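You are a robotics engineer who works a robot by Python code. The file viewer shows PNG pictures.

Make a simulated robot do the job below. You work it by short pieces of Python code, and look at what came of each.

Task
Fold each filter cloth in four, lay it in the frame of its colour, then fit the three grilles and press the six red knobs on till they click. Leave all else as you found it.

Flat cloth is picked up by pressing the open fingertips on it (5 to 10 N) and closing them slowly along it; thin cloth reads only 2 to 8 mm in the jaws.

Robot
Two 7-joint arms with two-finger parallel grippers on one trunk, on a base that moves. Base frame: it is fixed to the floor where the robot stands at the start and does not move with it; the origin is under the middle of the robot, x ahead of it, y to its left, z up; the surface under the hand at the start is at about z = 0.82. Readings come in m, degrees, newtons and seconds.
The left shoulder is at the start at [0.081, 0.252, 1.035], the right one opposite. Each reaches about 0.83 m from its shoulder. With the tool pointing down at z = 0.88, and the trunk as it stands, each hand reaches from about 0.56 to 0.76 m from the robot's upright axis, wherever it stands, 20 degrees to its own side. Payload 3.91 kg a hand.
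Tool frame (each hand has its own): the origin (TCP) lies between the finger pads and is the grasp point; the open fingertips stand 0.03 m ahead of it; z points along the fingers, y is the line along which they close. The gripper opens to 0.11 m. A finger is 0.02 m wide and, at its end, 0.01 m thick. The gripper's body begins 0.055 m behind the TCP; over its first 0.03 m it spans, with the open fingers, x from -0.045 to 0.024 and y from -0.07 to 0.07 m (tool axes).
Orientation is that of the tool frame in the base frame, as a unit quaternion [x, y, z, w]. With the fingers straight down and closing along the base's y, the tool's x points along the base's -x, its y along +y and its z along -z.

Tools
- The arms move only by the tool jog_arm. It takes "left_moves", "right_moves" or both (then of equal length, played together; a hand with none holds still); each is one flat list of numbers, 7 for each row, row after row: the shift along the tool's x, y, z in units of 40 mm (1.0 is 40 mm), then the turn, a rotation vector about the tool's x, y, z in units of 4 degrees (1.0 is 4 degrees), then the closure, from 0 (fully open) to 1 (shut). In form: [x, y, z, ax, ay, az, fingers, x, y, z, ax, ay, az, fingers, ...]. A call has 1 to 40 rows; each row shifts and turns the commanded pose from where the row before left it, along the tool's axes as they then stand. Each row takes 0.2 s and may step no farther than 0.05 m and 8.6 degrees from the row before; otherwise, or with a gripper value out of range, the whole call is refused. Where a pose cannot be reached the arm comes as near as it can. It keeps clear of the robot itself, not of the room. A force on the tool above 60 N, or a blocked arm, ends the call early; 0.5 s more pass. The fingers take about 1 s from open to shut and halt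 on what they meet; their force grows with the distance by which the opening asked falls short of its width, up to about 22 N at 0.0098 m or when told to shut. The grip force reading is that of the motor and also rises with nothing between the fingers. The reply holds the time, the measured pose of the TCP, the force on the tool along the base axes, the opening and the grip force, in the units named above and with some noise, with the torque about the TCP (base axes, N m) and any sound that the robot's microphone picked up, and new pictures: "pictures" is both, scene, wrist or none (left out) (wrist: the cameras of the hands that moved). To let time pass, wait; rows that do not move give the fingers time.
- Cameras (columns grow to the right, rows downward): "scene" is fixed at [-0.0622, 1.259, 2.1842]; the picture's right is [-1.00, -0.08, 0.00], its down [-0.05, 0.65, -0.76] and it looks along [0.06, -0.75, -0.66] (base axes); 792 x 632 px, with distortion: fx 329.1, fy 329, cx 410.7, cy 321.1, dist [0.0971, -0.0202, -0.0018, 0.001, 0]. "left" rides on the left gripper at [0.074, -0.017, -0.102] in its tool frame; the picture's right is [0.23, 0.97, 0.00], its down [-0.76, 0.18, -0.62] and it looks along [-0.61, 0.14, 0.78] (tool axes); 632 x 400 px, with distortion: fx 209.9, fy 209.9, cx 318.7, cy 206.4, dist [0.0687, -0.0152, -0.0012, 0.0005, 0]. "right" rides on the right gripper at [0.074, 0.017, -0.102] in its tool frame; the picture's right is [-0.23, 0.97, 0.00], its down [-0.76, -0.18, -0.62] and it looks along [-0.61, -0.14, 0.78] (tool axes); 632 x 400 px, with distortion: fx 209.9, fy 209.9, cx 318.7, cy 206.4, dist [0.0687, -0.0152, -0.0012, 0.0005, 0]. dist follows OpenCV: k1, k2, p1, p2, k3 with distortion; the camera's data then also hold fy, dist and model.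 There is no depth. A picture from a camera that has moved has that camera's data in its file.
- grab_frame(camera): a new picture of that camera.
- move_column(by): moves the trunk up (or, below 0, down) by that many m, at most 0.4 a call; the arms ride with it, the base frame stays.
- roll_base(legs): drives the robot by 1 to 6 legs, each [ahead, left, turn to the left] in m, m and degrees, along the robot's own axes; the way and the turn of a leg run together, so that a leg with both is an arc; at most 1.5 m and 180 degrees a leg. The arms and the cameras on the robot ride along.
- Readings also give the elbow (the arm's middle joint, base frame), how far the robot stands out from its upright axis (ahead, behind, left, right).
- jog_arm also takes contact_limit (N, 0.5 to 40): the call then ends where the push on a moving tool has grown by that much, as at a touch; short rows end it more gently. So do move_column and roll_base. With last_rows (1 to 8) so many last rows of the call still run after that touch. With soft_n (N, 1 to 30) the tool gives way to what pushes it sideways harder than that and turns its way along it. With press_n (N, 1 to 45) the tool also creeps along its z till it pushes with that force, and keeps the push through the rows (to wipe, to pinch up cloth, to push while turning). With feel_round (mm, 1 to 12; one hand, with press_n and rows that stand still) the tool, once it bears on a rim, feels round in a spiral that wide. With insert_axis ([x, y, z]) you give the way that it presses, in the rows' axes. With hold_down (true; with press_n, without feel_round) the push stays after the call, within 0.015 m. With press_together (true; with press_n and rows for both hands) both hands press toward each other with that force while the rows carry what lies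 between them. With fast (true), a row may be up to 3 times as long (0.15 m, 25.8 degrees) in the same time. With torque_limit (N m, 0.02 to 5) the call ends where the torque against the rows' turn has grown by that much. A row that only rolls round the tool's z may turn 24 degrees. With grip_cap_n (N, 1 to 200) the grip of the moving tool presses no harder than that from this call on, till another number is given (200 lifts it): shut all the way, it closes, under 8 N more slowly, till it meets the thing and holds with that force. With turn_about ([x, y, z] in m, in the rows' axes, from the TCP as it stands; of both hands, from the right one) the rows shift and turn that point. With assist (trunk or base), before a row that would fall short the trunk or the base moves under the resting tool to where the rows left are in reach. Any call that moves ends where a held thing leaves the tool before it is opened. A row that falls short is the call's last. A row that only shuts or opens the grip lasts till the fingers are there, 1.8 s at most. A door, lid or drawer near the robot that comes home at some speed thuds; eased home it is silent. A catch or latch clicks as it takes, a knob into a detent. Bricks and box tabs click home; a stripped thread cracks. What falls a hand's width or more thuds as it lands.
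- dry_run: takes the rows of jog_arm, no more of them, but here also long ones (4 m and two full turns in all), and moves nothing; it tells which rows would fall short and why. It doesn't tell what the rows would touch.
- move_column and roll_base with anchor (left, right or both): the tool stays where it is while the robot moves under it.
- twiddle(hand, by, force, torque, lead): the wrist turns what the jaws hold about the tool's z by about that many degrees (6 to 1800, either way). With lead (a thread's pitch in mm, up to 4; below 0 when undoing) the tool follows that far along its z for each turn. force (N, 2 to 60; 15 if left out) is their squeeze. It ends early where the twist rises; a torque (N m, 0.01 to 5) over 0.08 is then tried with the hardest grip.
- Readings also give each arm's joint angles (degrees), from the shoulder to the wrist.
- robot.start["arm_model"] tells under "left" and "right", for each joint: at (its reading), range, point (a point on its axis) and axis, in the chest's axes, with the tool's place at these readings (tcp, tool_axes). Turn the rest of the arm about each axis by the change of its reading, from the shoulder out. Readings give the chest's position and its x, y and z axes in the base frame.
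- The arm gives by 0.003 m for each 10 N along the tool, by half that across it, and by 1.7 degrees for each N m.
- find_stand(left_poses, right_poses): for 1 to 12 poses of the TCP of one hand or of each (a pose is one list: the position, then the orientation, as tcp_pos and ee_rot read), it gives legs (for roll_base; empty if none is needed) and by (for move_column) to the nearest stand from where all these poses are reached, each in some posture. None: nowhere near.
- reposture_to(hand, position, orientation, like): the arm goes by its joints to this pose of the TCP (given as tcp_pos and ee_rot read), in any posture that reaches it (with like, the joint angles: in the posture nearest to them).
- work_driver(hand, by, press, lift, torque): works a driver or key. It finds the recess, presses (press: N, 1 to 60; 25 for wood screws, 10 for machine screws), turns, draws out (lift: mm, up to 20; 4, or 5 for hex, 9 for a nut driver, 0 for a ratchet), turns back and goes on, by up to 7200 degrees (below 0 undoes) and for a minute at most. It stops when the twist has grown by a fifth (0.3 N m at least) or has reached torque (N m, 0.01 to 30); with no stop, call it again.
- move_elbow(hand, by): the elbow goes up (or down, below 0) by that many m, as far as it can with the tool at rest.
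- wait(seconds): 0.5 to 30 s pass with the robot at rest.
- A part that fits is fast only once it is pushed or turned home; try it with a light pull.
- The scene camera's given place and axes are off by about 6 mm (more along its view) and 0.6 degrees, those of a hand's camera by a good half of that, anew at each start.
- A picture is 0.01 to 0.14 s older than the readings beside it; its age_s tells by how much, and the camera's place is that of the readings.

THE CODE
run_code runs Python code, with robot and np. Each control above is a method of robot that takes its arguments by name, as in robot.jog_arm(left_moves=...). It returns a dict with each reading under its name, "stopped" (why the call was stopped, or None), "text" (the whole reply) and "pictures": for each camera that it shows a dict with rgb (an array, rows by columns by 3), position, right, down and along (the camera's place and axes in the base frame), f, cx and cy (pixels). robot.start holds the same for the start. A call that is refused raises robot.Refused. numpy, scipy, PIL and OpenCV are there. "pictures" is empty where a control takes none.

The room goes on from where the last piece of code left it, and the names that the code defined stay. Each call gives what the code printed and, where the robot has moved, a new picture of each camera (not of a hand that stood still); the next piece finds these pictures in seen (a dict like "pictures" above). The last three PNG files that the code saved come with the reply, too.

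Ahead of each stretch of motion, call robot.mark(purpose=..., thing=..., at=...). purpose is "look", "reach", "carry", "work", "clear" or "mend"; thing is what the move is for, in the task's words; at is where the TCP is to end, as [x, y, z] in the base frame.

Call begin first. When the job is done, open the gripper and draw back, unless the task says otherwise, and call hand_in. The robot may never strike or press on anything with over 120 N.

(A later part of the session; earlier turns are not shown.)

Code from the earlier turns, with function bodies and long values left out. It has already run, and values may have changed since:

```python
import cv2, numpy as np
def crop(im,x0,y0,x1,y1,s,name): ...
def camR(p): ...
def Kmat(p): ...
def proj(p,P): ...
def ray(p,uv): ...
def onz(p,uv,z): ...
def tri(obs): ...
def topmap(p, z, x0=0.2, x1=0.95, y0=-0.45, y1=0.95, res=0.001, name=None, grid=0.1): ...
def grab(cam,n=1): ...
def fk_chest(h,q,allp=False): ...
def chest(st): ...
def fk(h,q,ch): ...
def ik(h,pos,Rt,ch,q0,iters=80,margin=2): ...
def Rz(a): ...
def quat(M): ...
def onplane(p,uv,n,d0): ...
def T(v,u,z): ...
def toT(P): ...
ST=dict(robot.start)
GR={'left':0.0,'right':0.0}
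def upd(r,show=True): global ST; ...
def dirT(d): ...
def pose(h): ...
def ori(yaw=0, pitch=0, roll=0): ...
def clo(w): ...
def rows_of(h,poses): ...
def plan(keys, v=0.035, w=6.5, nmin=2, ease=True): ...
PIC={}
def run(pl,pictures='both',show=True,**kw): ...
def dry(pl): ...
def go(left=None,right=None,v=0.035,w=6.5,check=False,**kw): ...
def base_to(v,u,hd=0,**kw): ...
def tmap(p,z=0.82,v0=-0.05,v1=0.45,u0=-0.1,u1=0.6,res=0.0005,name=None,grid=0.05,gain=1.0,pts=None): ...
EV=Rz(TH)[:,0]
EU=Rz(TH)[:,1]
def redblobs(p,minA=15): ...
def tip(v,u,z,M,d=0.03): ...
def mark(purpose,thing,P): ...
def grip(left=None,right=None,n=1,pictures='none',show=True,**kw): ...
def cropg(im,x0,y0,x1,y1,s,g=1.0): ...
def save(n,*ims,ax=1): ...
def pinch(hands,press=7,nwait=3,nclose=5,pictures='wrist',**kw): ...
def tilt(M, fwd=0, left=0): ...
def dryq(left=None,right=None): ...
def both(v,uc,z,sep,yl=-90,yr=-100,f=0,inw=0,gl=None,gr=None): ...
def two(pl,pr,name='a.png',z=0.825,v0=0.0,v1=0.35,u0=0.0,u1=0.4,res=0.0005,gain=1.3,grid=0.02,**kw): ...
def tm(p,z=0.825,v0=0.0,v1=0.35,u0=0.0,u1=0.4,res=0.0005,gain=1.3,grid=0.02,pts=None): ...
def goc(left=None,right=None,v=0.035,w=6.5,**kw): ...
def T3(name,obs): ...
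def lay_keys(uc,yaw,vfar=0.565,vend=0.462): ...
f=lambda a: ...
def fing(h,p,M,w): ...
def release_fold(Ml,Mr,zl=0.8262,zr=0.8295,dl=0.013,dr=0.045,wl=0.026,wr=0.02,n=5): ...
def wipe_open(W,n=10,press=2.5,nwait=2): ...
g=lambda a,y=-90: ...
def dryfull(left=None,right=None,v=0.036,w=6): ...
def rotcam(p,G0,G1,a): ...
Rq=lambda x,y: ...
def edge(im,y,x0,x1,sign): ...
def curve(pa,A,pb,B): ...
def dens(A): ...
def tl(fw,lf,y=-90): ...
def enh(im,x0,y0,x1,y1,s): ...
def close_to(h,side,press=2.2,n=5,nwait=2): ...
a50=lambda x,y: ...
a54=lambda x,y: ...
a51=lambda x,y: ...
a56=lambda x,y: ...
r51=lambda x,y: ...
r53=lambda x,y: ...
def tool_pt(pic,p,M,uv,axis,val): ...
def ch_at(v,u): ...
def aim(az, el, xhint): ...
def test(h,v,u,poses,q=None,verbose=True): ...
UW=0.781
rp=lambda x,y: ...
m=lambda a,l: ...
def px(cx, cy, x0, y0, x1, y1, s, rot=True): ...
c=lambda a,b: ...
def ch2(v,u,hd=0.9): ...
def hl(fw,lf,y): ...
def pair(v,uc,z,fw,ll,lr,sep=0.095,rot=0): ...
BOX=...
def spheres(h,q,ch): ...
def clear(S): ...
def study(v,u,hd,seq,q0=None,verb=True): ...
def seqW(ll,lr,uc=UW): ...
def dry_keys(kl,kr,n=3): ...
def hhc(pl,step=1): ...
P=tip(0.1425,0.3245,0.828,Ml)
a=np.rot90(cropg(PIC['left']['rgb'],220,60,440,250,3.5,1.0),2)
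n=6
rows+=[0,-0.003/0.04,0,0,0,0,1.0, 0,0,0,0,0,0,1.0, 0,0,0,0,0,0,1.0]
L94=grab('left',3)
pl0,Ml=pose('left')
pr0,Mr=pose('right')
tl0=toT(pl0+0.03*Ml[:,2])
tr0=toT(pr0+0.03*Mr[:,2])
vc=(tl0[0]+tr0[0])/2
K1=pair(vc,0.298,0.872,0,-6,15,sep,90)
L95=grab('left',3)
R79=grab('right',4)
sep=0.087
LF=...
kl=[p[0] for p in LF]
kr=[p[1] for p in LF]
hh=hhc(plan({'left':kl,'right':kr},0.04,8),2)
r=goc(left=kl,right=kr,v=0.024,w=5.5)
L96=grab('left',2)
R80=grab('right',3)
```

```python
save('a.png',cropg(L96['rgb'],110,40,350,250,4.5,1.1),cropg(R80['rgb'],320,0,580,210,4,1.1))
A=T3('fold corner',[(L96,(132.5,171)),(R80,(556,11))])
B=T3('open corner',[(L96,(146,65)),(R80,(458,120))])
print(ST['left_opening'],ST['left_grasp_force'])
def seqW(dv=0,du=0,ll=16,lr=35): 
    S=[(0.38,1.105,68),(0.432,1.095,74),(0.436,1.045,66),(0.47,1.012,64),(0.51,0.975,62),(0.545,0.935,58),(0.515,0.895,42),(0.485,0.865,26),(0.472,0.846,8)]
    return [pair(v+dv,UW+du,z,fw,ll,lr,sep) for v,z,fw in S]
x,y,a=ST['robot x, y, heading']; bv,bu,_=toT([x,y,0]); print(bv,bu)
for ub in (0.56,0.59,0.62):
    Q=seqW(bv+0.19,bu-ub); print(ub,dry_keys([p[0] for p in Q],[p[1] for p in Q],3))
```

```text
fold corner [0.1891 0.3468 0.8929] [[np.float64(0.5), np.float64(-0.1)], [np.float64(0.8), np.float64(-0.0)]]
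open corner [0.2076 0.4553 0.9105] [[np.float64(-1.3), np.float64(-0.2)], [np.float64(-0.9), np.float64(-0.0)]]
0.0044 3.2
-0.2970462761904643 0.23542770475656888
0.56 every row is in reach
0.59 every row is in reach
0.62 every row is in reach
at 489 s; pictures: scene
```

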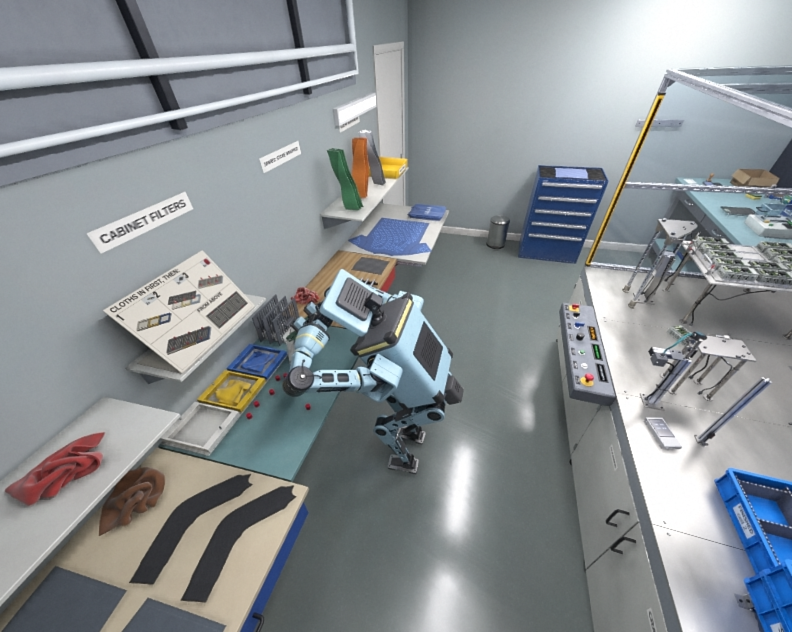

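```python
mark('carry','white filter cloth',pose('left')[0]+EV*0.107+EU*0.345)
r=base_to(-0.19,0.58,hd=1.2)
upd(robot.wait(seconds=1.5),False)
L97=grab('left',2);R81=grab('right',3)
save('a.png',cropg(L97['rgb'],90,0,400,250,3.5,1.0),cropg(R81['rgb'],270,0,600,230,3,1.0))
```

```text
t 492.5 stopped: None
  left vuz [0.3025 0.7648 1.127 ] zdir [ 0.8   0.18 -0.58] F [0.1, -0.2, -0.7] open 0.0044 gf 3.5 q [ 155   41  -83  125   70 -102   -8]
  right vuz [0.307  0.6681 1.1252] zdir [ 0.7   0.5  -0.51] F [0.4, 0.4, 0.0] open 0.002 gf 20.5 q [ 135   13  -67  110 -124   83  172]
base [-0.1922  0.5772  0.    ] 1.0999999999999996
at 494 s; pictures: scene, right, left
```

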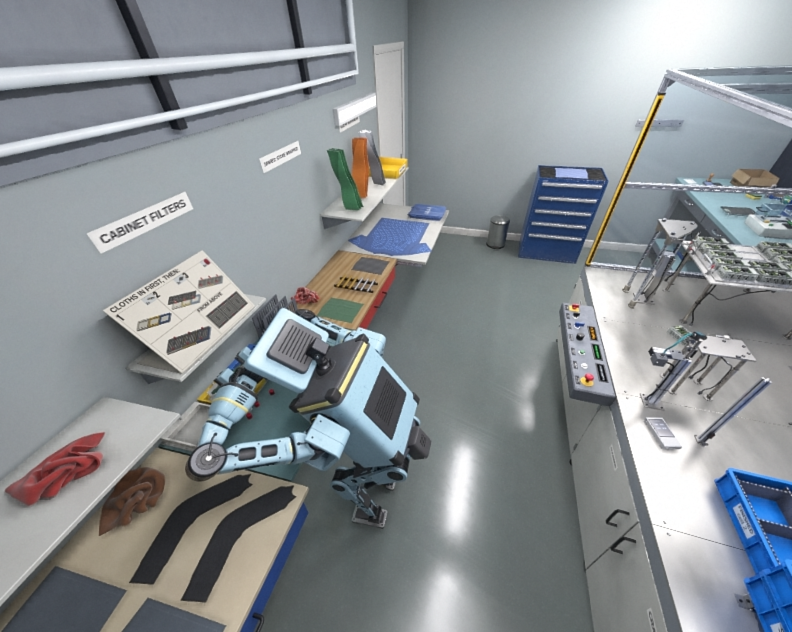

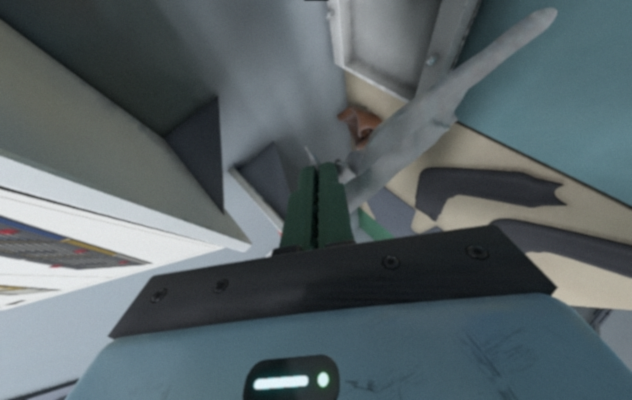

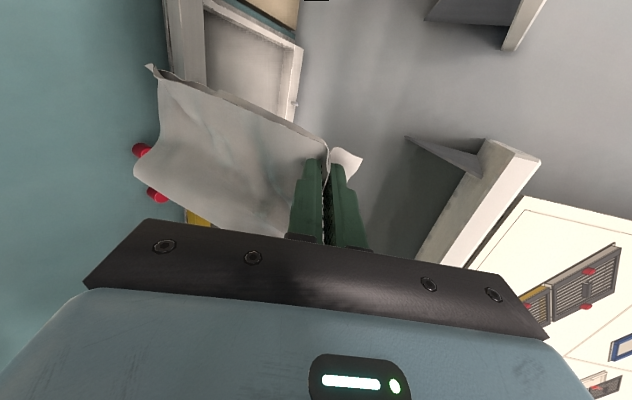

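```python
def draw(p,segs,col=(0,255,0),s=2):
    im=cv2.resize(p['rgb'],None,fx=s,fy=s,interpolation=cv2.INTER_CUBIC)
    for a,b in segs:
        P=np.array([T(*(np.array(a)+(np.array(b)-np.array(a))*t)) for t in np.linspace(0,1,60)])
        for x,y in proj(p,P):
            if x>-100: cv2.circle(im,(int((x+0.5)*s),int((y+0.5)*s)),1,col,-1)
    return im
def rect(v0,v1,u0,u1,z): return [((v0,u0,z),(v1,u0,z)),((v1,u0,z),(v1,u1,z)),((v1,u1,z),(v0,u1,z)),((v0,u1,z),(v0,u0,z))]
segs=rect(0.39,0.617,0.30,0.80,1.195)+rect(0.32,0.617,0.905,1.5,1.15)+rect(0.405,0.573,UW-0.085,UW+0.085,0.861)+[((0.388,UW,0.861),(0.388,UW,0.881)),((0.587,UW,0.861),(0.587,UW,0.881))]
save('a.png',draw(L97,segs)[:600]); save('b.png',draw(R81,segs)[:600])
```

```text
at 494 s; pictures: a.png, b.png
```

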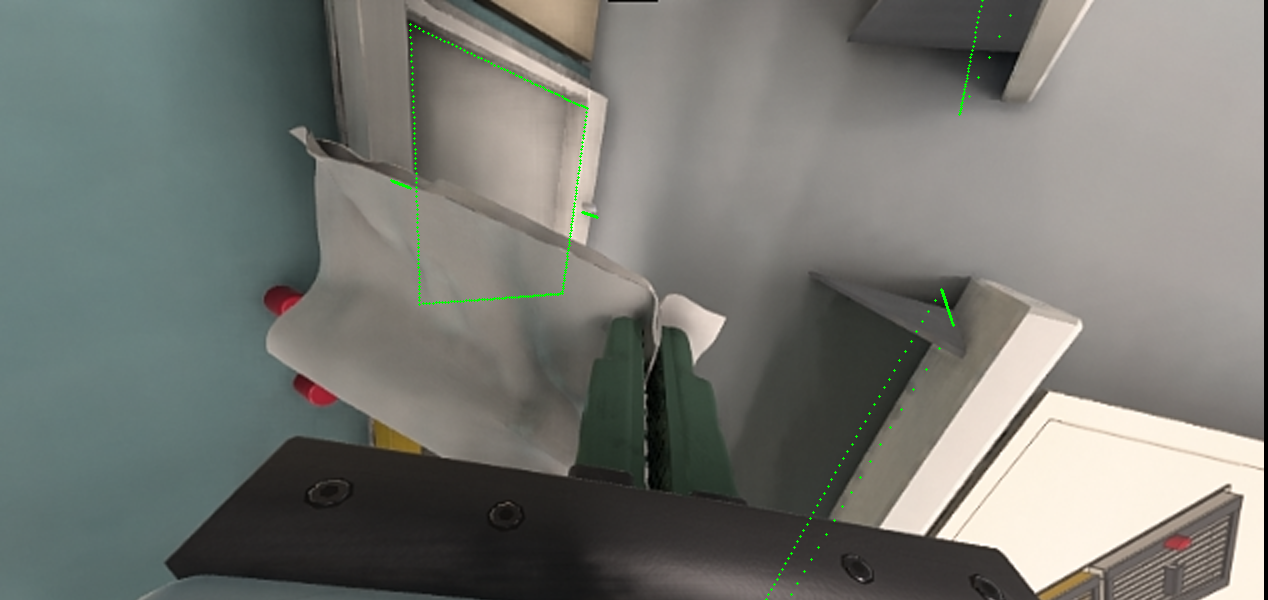

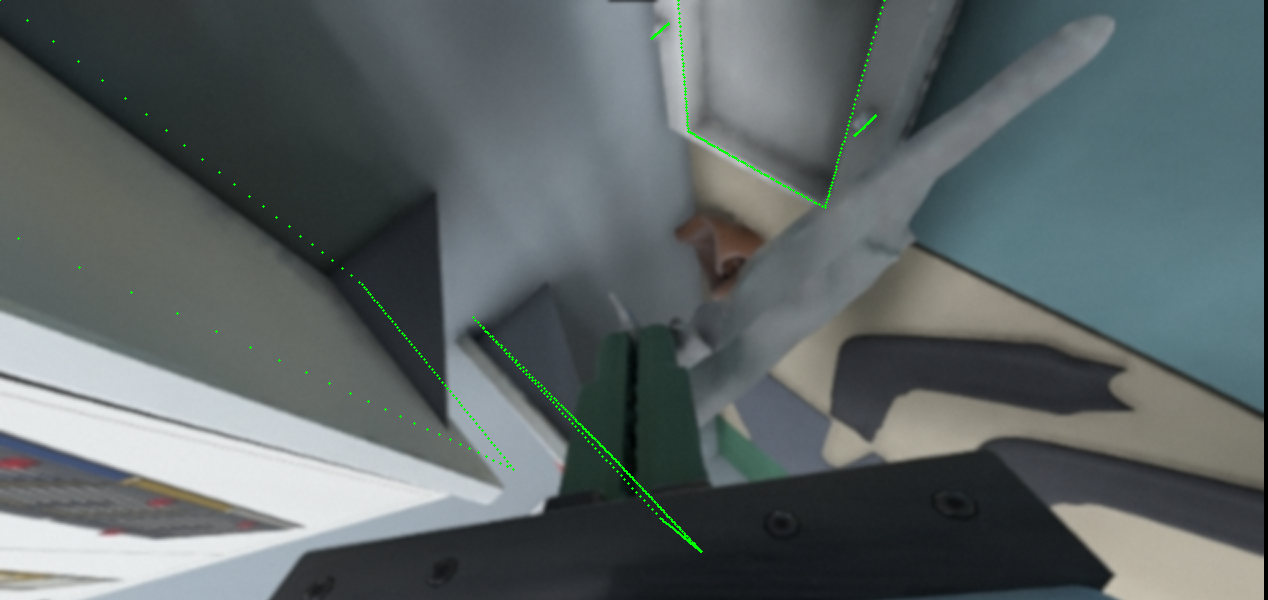

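```python
T3('shelf FL',[(L97,(515,152)),(R81,(251,244))])
T3('lshelf back',[(L97,(501,49)),(R81,(229,170))])
T3('brk bottom',[(L97,(405,136)),(R81,(218,95))])
T3('brk front',[(L97,(482,178)),(R81,(223,214))])
T3('lbrk bottom',[(L97,(424.5,20.5)),(R81,(273,142))])
T3('far pin',[(L97,(297.5,104.5)),(R81,(328,17.5))])
T3('fold corner',[(L97,(133,172)),(R81,(556,11))])
T3('open corner',[(L97,(146,65)),(R81,(458,120))])
save('a.png',draw(L97,[])[:600])
print(toT(ST['left_elbow']),toT(ST['right_elbow']))
```

```text
shelf FL [0.3914 0.8121 1.2107] [[np.float64(0.4), np.float64(0.2)], [np.float64(0.1), np.float64(-0.2)]]
lshelf back [0.6125 0.9134 1.1739] [[np.float64(3.8), np.float64(1.2)], [np.float64(1.9), np.float64(-1.2)]]
brk bottom [0.6234 0.7862 1.0977] [[np.float64(-0.5), np.float64(-0.2)], [np.float64(-0.5), np.float64(0.2)]]
brk front [0.4369 0.7847 1.2086] [[np.float64(-0.5), np.float64(-0.3)], [np.float64(-0.3), np.float64(0.2)]]
lbrk bottom [0.6147 0.9379 1.0613] [[np.float64(0.3), np.float64(0.1)], [np.float64(0.1), np.float64(-0.1)]]
far pin [0.5936 0.7864 0.8713] [[np.float64(-0.6), np.float64(-0.1)], [np.float64(-0.8), np.float64(0.3)]]
fold corner [0.2951 0.6909 0.894 ] [[np.float64(0.4), np.float64(-0.0)], [np.float64(0.6), np.float64(0.0)]]
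open corner [0.3136 0.8002 0.9103] [[np.float64(-1.4), np.float64(-0.1)], [np.float64(-1.0), np.float64(-0.1)]]
[0.1103 1.0309 1.18  ] [0.2174 0.2866 1.1111]
at 494 s; pictures: a.png
```

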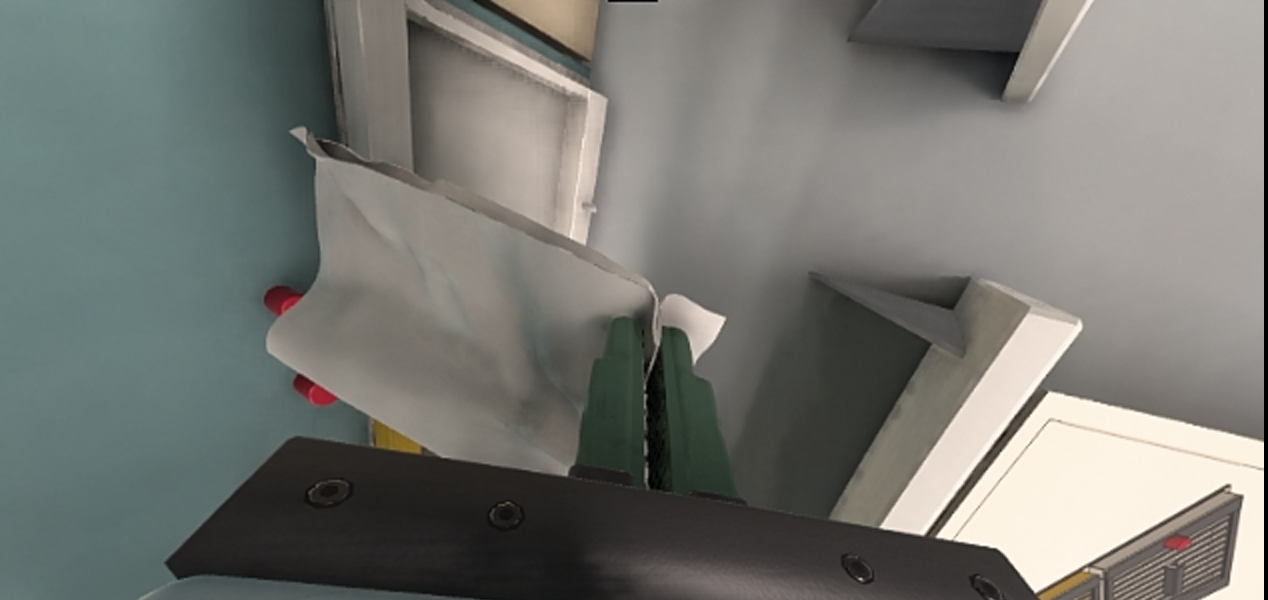

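```python
BOX['shelf']=([0.388,0.29,1.205],[0.62,0.815,1.45]); BOX['lshelf']=([0.315,0.908,1.165],[0.62,1.6,1.19]); BOX['brk']=([0.53,0.775,1.13],[0.62,0.795,1.2])
def pr2(v,uc,z,fw,dr=(0,0,0),ll=14,lr=32):
    a,b=pair(v,uc,z,fw,ll,lr,sep); d=EV*dr[0]+EU*dr[1]+np.array([0,0,dr[2]])
    return (a[0]-d/2,a[1]),(b[0]+d/2,b[1])
Q=[pr2(0.39,0.765,1.108,64,(0.002,0,0.005)),pr2(0.447,0.779,1.10,68,(0.004,0,0.008)),pr2(0.452,0.780,1.072,64,(0.004,0,0.008))]
kl=[p[0] for p in Q]; kr=[p[1] for p in Q]
def chk(kl,kr):
    pl=plan({'left':kl,'right':kr},0.03,8); ch=chest(ST); q={h:ST[h+'_joint angles'] for h in('left','right')}; out=[]
    for i in range(len(pl['left'])):
        S={}
        for h in q: q[h],e=ik(h,pl[h][i][0],pl[h][i][1],ch,q[h]); S[h]=spheres(h,q[h],ch)[0]
        out.append((clear(S['left']),clear(S['right']),min(round(float(np.linalg.norm(c1-c2)-r1-r2),3) for c1,r1 in S['left'] for c2,r2 in S['right'])))
    return min(o[0] for o in out),min(o[1] for o in out),min(o[2] for o in out)
c_=chk(kl,kr); print(c_)
mark('carry','white filter cloth',kl[-1][0])
if min(c_[0][0],c_[1][0])>0.004:
    r=goc(left=kl,right=kr,v=[0.02,0.016,0.012],w=4)
    upd(robot.wait(seconds=1.0),False)
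    L98=grab('left',2);R82=grab('right',3)
    save('a.png',cropg(L98['rgb'],80,0,400,250,3.5,1.0),cropg(R82['rgb'],290,0,610,250,3,1.0))
    print(toT(ST['left_elbow']),toT(ST['right_elbow']))
```

```text
((0.008, 'shelf9'), (-0.001, 'shelf10'), 0.027)
at 494 s; pictures: none, as the robot has not moved
```

```python
def corners(p,M): return np.array([toT(p+M@[x,y,z]) for x in(-0.045,-0.01,0.024) for y in(-0.06,0.06) for z in(-0.055,-0.085)])
Q=[pr2(0.38,0.762,1.106,66,(0.002,0,0.005)),pr2(0.42,0.776,1.10,75,(0.004,0,0.008)),pr2(0.447,0.779,1.085,73,(0.004,0,0.008)),pr2(0.452,0.780,1.068,66,(0.004,0,0.008))]
kl=[p[0] for p in Q]; kr=[p[1] for p in Q]
c_=chk(kl,kr); print(c_)
pl=plan({'left':kl,'right':kr},0.02,4); lo,hi=BOX['shelf']
d=min(np.linalg.norm(c-np.clip(c,lo,hi)) for h in pl for k in pl[h] for c in corners(k[0],k[1])); print('box corners',d)
mark('carry','white filter cloth',kl[-1][0])
if min(c_[0][0],c_[1][0])>0.004 and d>0.012:
    r=goc(left=kl,right=kr,v=[0.02,0.016,0.014,0.012],w=4)
    upd(robot.wait(seconds=1.0),False)
    L98=grab('left',2);R82=grab('right',3)
    save('a.png',cropg(L98['rgb'],80,0,400,250,3.5,1.0),cropg(R82['rgb'],290,0,610,250,3,1.0))
    print(toT(ST['left_elbow']),toT(ST['right_elbow']))
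```

```text
((0.027, 'lshelf11'), (0.021, 'shelf10'), 0.027)
box corners 0.028474699866931498
t 497.0 stopped: None
  left vuz [0.4236 0.8158 1.0755] zdir [ 0.89  0.24 -0.4 ] F [0.1, -0.5, -0.8] open 0.0041 gf 3.4 q [145  44 -95 116  42 -86 -11]
  right vuz [0.4309 0.7204 1.082 ] zdir [ 0.77  0.53 -0.35] F [0.4, 0.2, -0.1] open 0.002 gf 20.1 q [ 124    5  -70   89 -145   64  157]
  | left joints allow a turn about the tool's z of: [170.0, -270.0]
  | right joints allow a turn about the tool's z of: [40.0, -180.0]
[0.1211 1.0483 1.127 ] [0.2283 0.3345 1.0449]
at 498 s; pictures: scene, right, left
```

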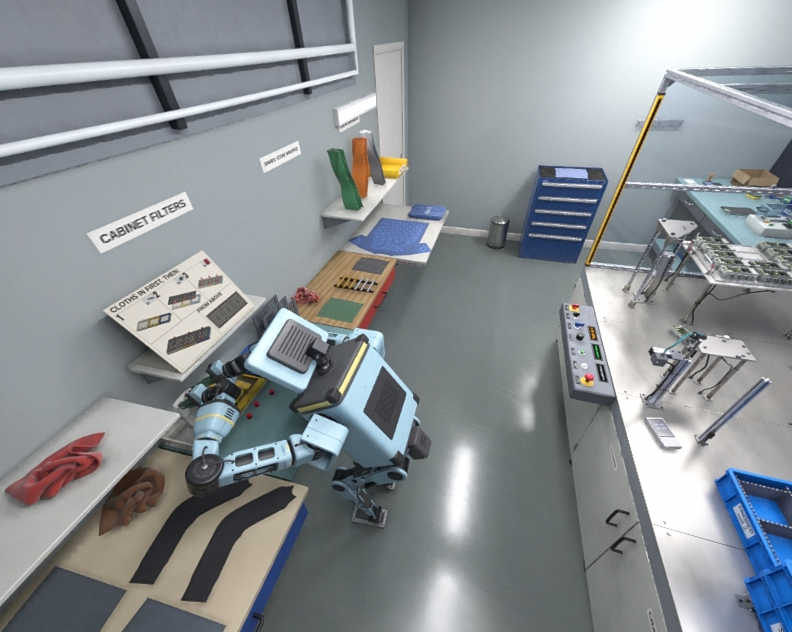

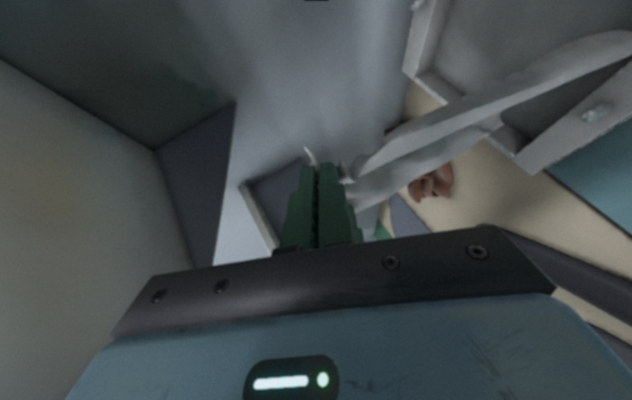

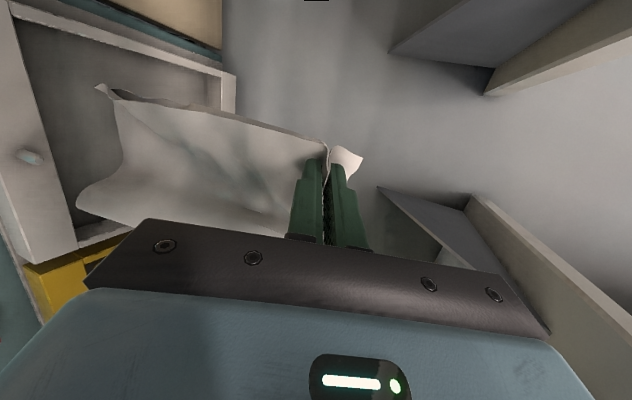

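```python
save('a.png',cropg(L98['rgb'],0,40,260,270,5,1.15))
save('b.png',cropg(R82['rgb'],400,0,632,190,5,1.15))
T3('open corner',[(L98,(94.5,87)),(R82,(503,127))])
for z in(0.845,0.855,0.865): print(z,toT(onz(L98,[(76,205),(94.5,87),(123,160),(113,100)],z)).round(3).tolist())
```

```text
open corner [0.4356 0.837  0.8663] [[np.float64(-1.1), np.float64(-0.1)], [np.float64(-0.7), np.float64(-0.1)]]
0.845 [[0.417, 0.729, 0.845], [0.447, 0.835, 0.845], [0.459, 0.768, 0.845], [0.459, 0.826, 0.845]]
0.855 [[0.413, 0.734, 0.855], [0.442, 0.836, 0.855], [0.453, 0.772, 0.855], [0.454, 0.827, 0.855]]
0.865 [[0.409, 0.74, 0.865], [0.437, 0.837, 0.865], [0.448, 0.776, 0.865], [0.448, 0.829, 0.865]]
at 498 s; pictures: a.png, b.png
```

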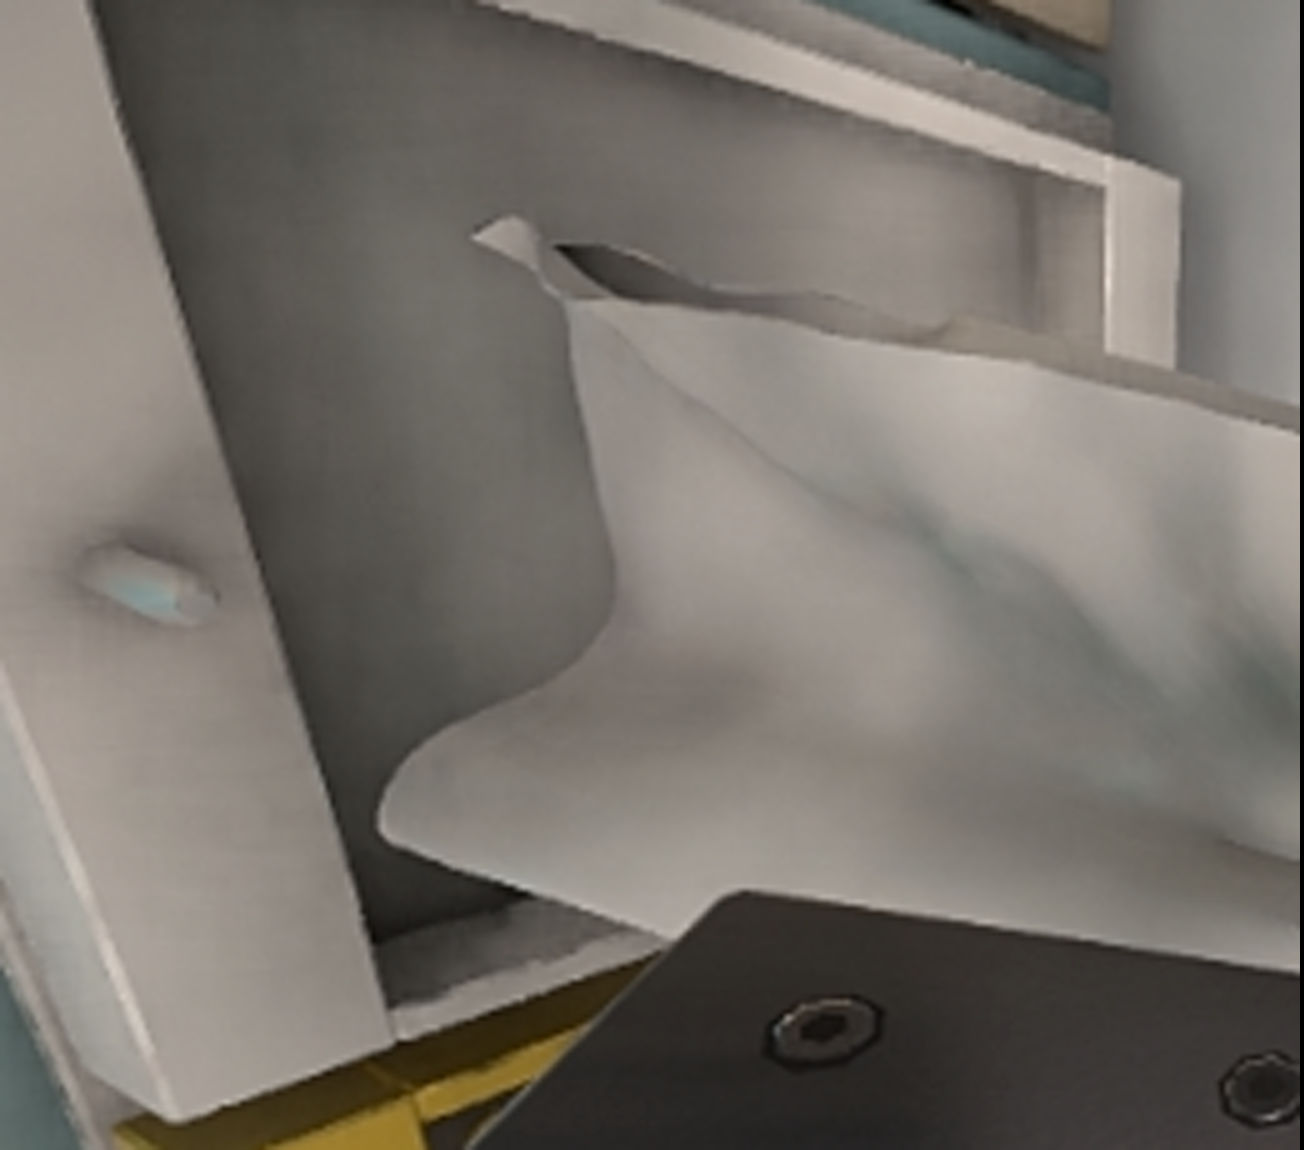

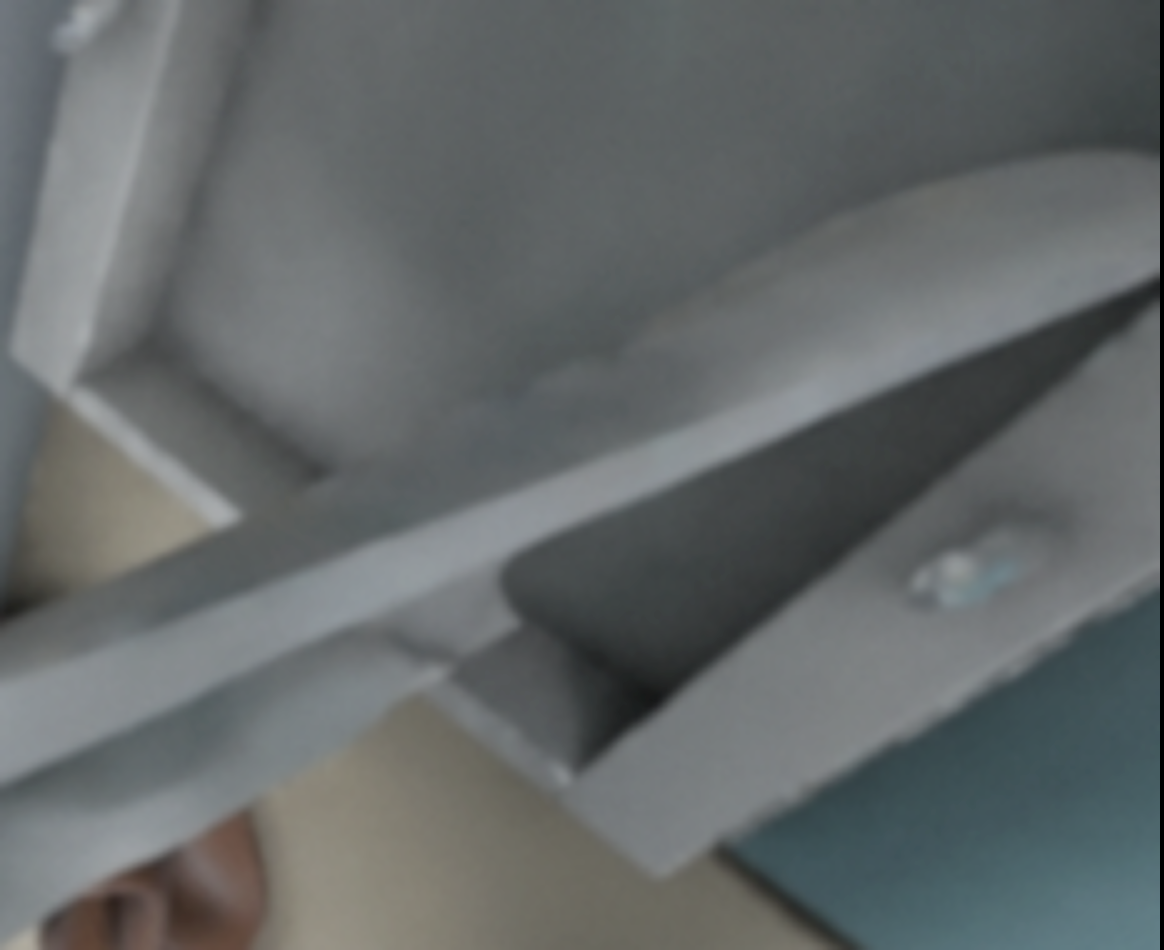

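```python
dr=(0.004,0,0.008)
Q=[pr2(0.452,0.774,1.052,64,dr,12,30),pr2(0.458,0.778,1.036,62,dr,11,29),pr2(0.472,0.783,1.017,60,dr,10,28),pr2(0.498,0.784,0.986,58,dr,10,28)]
kl=[p[0] for p in Q]; kr=[p[1] for p in Q]
c_=chk(kl,kr); print(c_)
mark('work','white filter cloth, lay its first half in the frame',pr2(0.548,0.784,0.93,55,dr)[0][0])
if min(c_[0][0],c_[1][0])>0.004:
    r=goc(left=kl,right=kr,v=0.011,w=4)
    L99=grab('left',3);R83=grab('right',3)
    save('a.png',cropg(L99['rgb'],0,20,350,290,3.6,1.2))
    save('b.png',tm(L99,z=0.836,v0=0.37,v1=0.61,u0=0.67,u1=0.90,res=0.0003,gain=1.2))
    print(toT(ST['left_elbow']),toT(ST['right_elbow']))
```

```text
((0.03, 'lshelf2'), (0.038, 'shelf10'), 0.028)
t 500.7 stopped: None
  left vuz [0.4713 0.8228 0.9983] zdir [ 0.84  0.18 -0.52] F [0.0, -0.4, -0.8] open 0.0041 gf 3.4 q [138  43 -98 106  43 -75 -15]
  right vuz [0.4773 0.7273 1.004 ] zdir [ 0.75  0.47 -0.46] F [0.3, 0.1, 0.0] open 0.002 gf 20.1 q [ 119    0  -72   76 -143   60  156]
  | left joints allow a turn about the tool's z of: [180.0, -270.0]
  | right joints allow a turn about the tool's z of: [40.0, -180.0]
[0.1365 1.0429 1.095 ] [0.2263 0.3594 1.0149]
at 501 s; pictures: scene, right, left, a.png, b.png
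```

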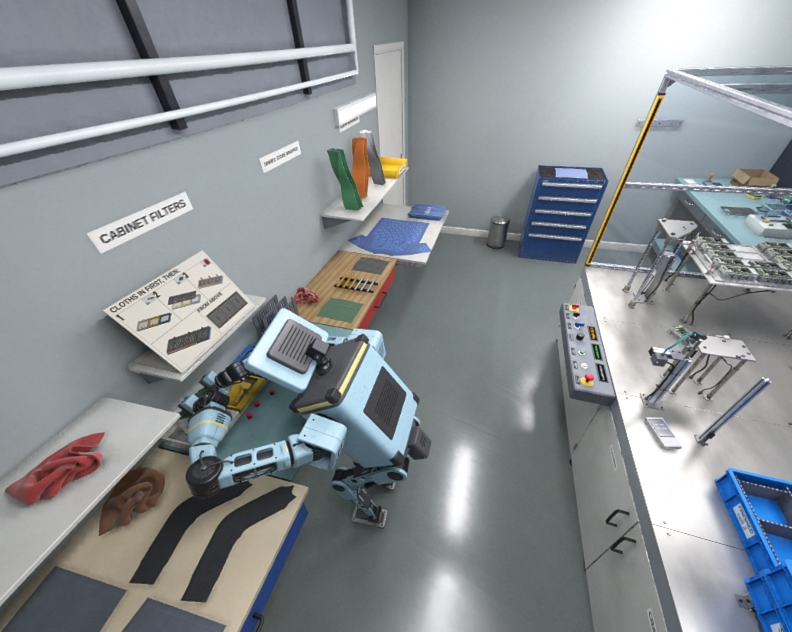

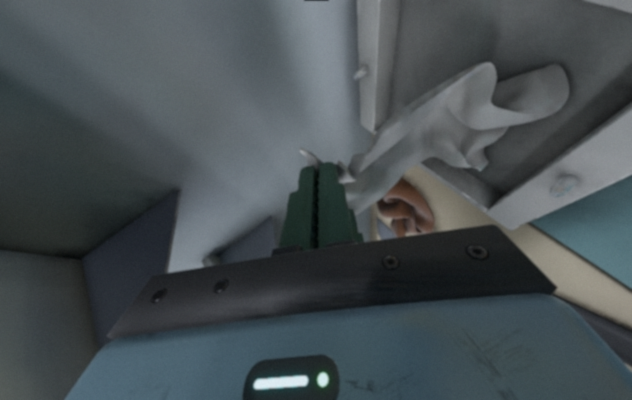

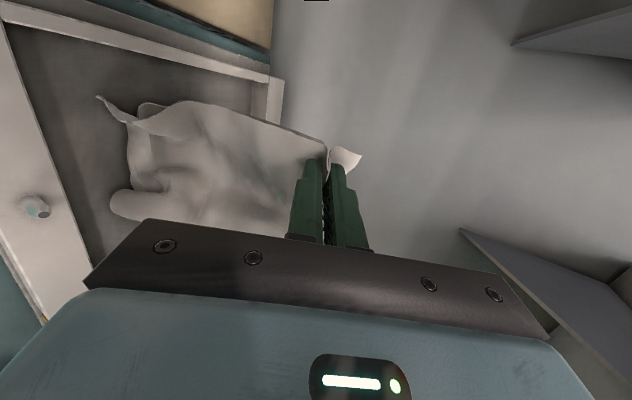

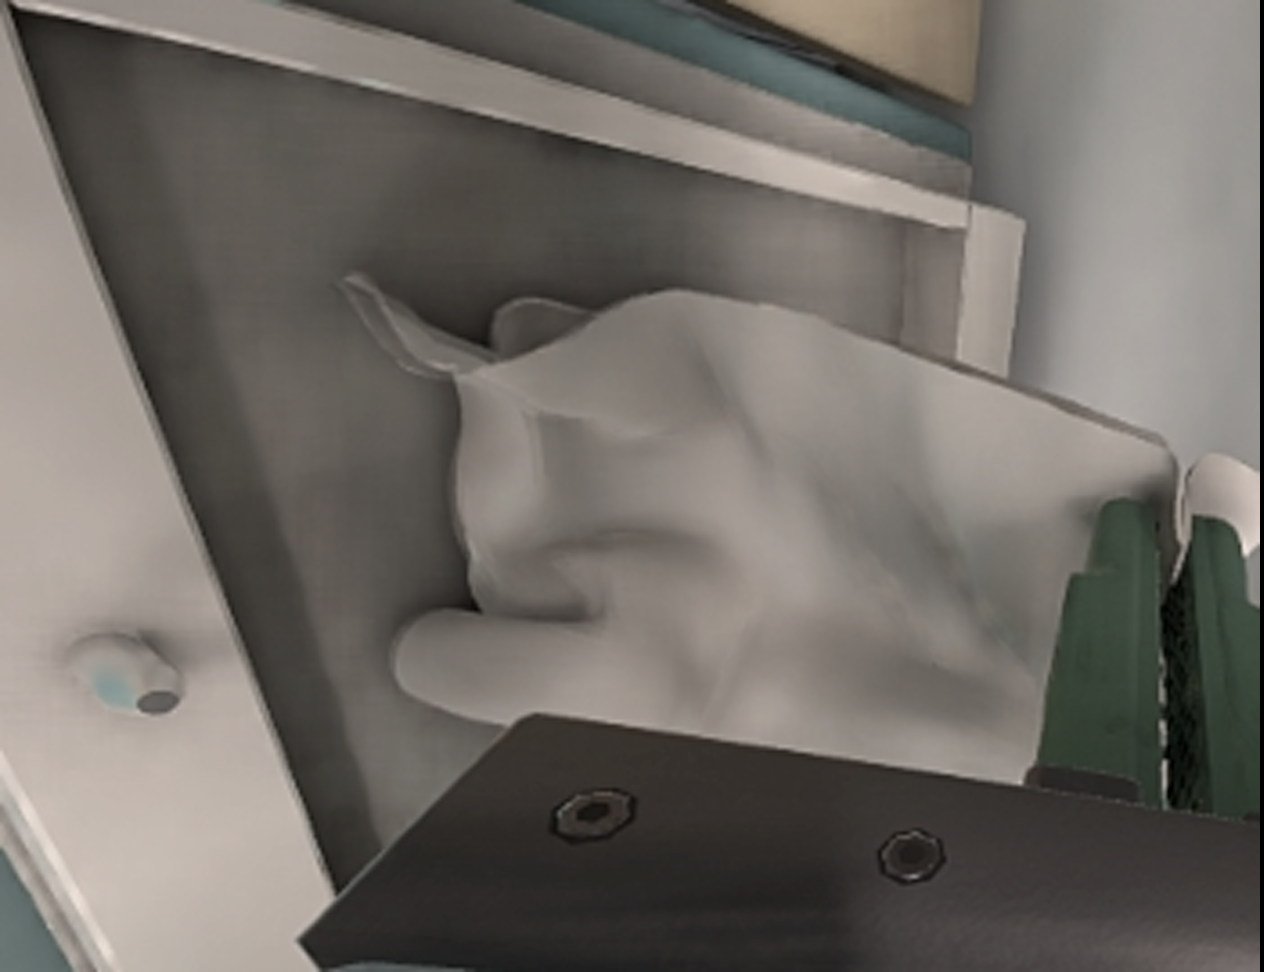

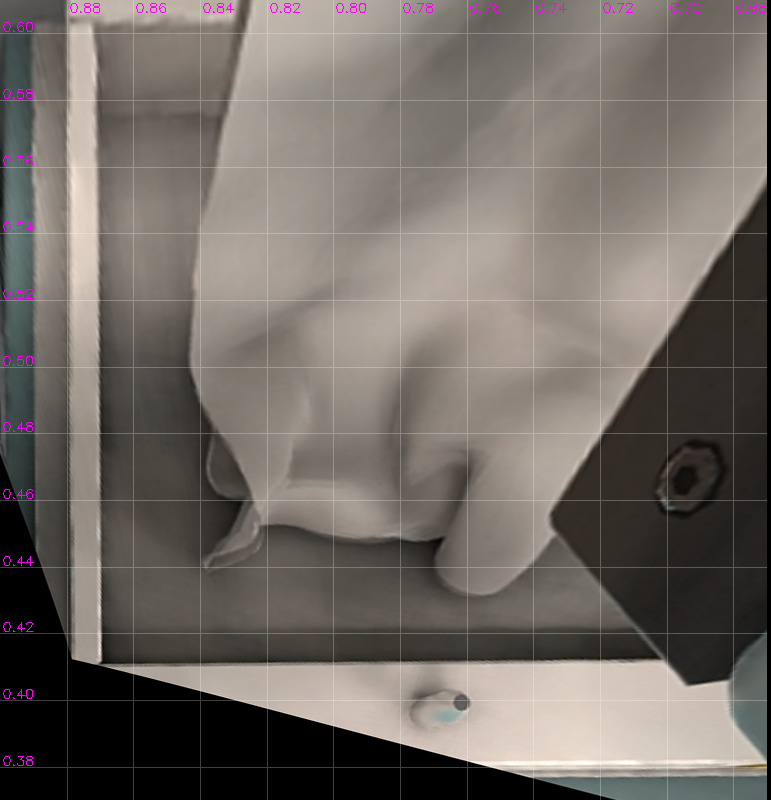

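```python
Q=[pr2(0.528,0.784,0.960,57,dr,10,28),pr2(0.556,0.784,0.935,55,dr,10,28)]
kl=[p[0] for p in Q]; kr=[p[1] for p in Q]
c_=chk(kl,kr); print(c_)
if min(c_[0][0],c_[1][0])>0.004:
    r=goc(left=kl,right=kr,v=0.013,w=4)
    L100=grab('left',3);R84=grab('right',3)
    save('a.png',cropg(L100['rgb'],0,20,350,290,3.6,1.2),cropg(R84['rgb'],330,20,632,250,2.5,1.1))
    two(L100,R84,name='b.png',z=0.838,v0=0.37,v1=0.61,u0=0.67,u1=0.90,res=0.0003,gain=1.2)
    print(toT(ST['left_elbow']),toT(ST['right_elbow']))
```

```text
((0.03, 'lshelf2'), (0.077, 'shelf0'), 0.027)
t 503.3 stopped: None
  left vuz [0.5296 0.8221 0.9473] zdir [ 0.81  0.18 -0.56] F [0.2, -0.5, -0.9] open 0.0041 gf 3.6 q [ 133   37 -100   91   42  -66  -18]
  right vuz [0.536  0.7263 0.9542] zdir [ 0.72  0.47 -0.5 ] F [0.4, 0.0, 0.0] open 0.002 gf 20.5 q [ 117   -4  -74   57 -137   48  145]
  | left joints allow a turn about the tool's z of: [180.0, -270.0]
  | right joints allow a turn about the tool's z of: [50.0, -180.0]
[0.1628 1.0114 1.075 ] [0.2218 0.3882 1.0039]
at 503 s; pictures: scene, right, left, b.png
```

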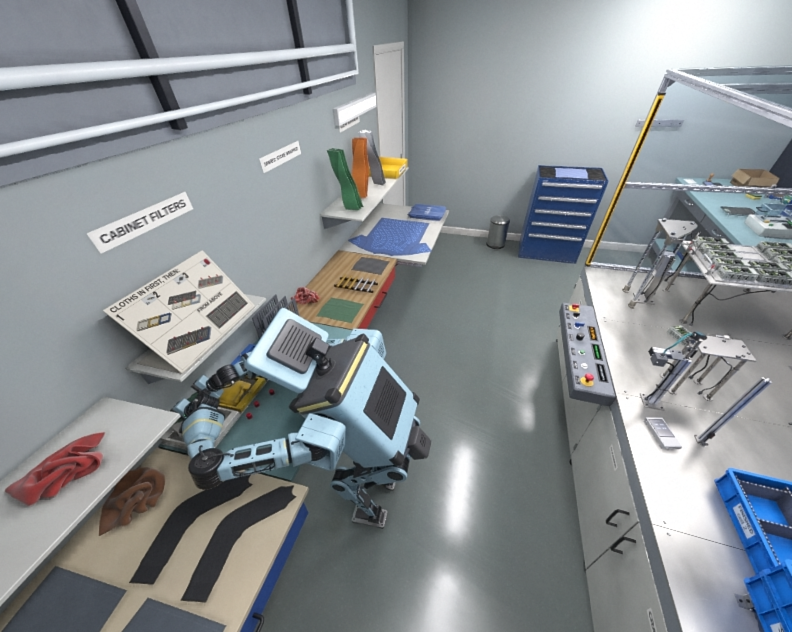

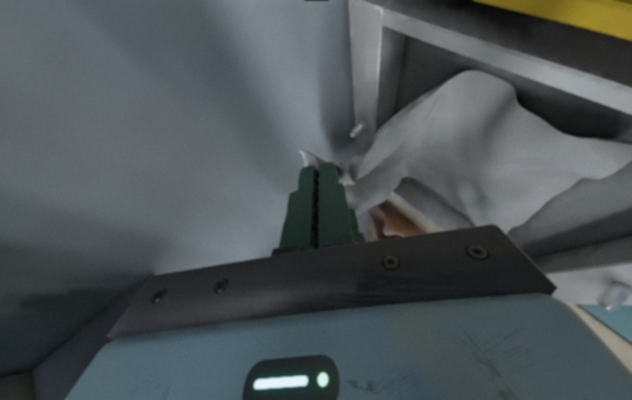

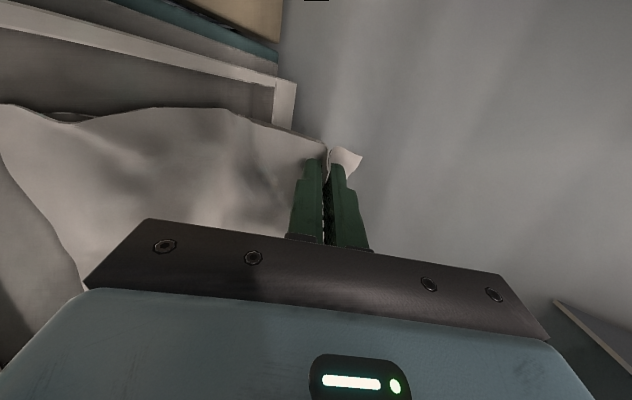

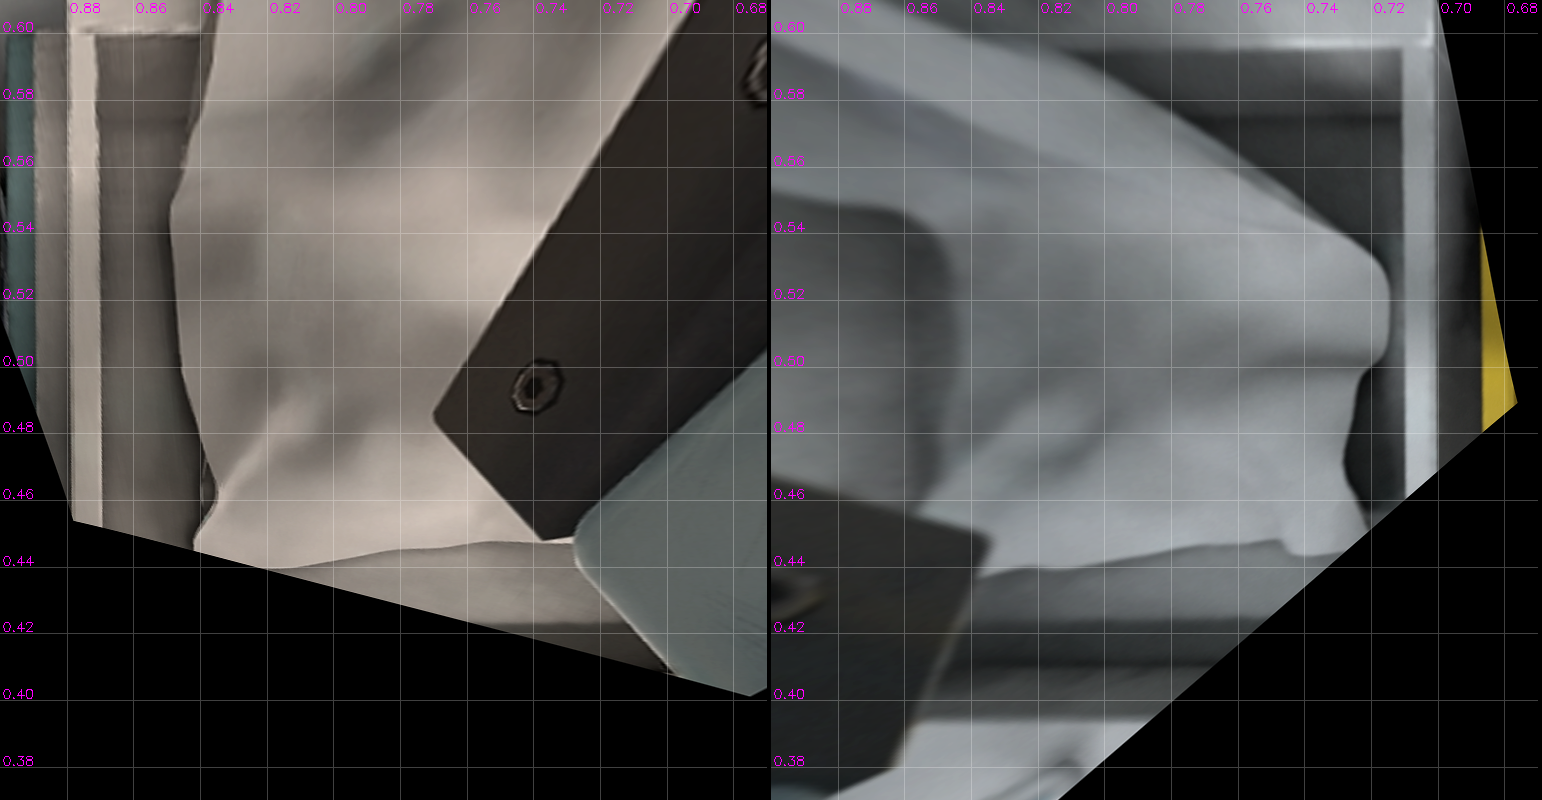

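```python
Q=[pr2(0.552,0.785,0.917,50,(0,0,0.008),10,28),pr2(0.532,0.785,0.895,40,(-0.003,0,0.006),9,27),pr2(0.506,0.786,0.870,28,(-0.004,0,0.004),8,26),pr2(0.489,0.786,0.852,18,(-0.005,0,0.003),7,25)]
kl=[p[0] for p in Q]; kr=[p[1] for p in Q]
c_=chk(kl,kr); print(c_)
mark('work','white filter cloth, second fold in the frame',kl[-1][0])
if min(c_[0][0],c_[1][0])>0.004:
    r=goc(left=kl,right=kr,v=0.013,w=4)
    L101=grab('left',3);R85=grab('right',3)
    save('a.png',np.rot90(cropg(L101['rgb'],200,40,480,250,3.5,1.2),2),np.rot90(cropg(R85['rgb'],180,40,460,250,3.5,1.1),2))
    two(L101,R85,name='b.png',z=0.84,v0=0.37,v1=0.61,u0=0.67,u1=0.90,res=0.0003,gain=1.2)
    print(toT(ST['left_elbow']),toT(ST['right_elbow']))
```

```text
((0.027, 'lbrk11'), (0.077, 'bench9'), 0.028)
t 505.9 stopped: None
  left vuz [0.4814 0.8259 0.8796] zdir [ 0.3   0.12 -0.94] F [0.0, -0.8, -0.6] open 0.0041 gf 3.4 q [131  32 -98  76  79 -80 -45]
  right vuz [0.4789 0.729  0.8794] zdir [ 0.27  0.42 -0.86] F [0.7, 0.6, 0.1] open 0.002 gf 20.3 q [ 116  -13  -66   40 -111   70  135]
  | left joints allow a turn about the tool's z of: [120.0, -220.0]
  | right joints allow a turn about the tool's z of: [40.0, -170.0]
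[0.1774 0.9888 1.0681] [0.2091 0.4335 1.004 ]
at 506 s; pictures: scene, right, left, a.png, b.png
```

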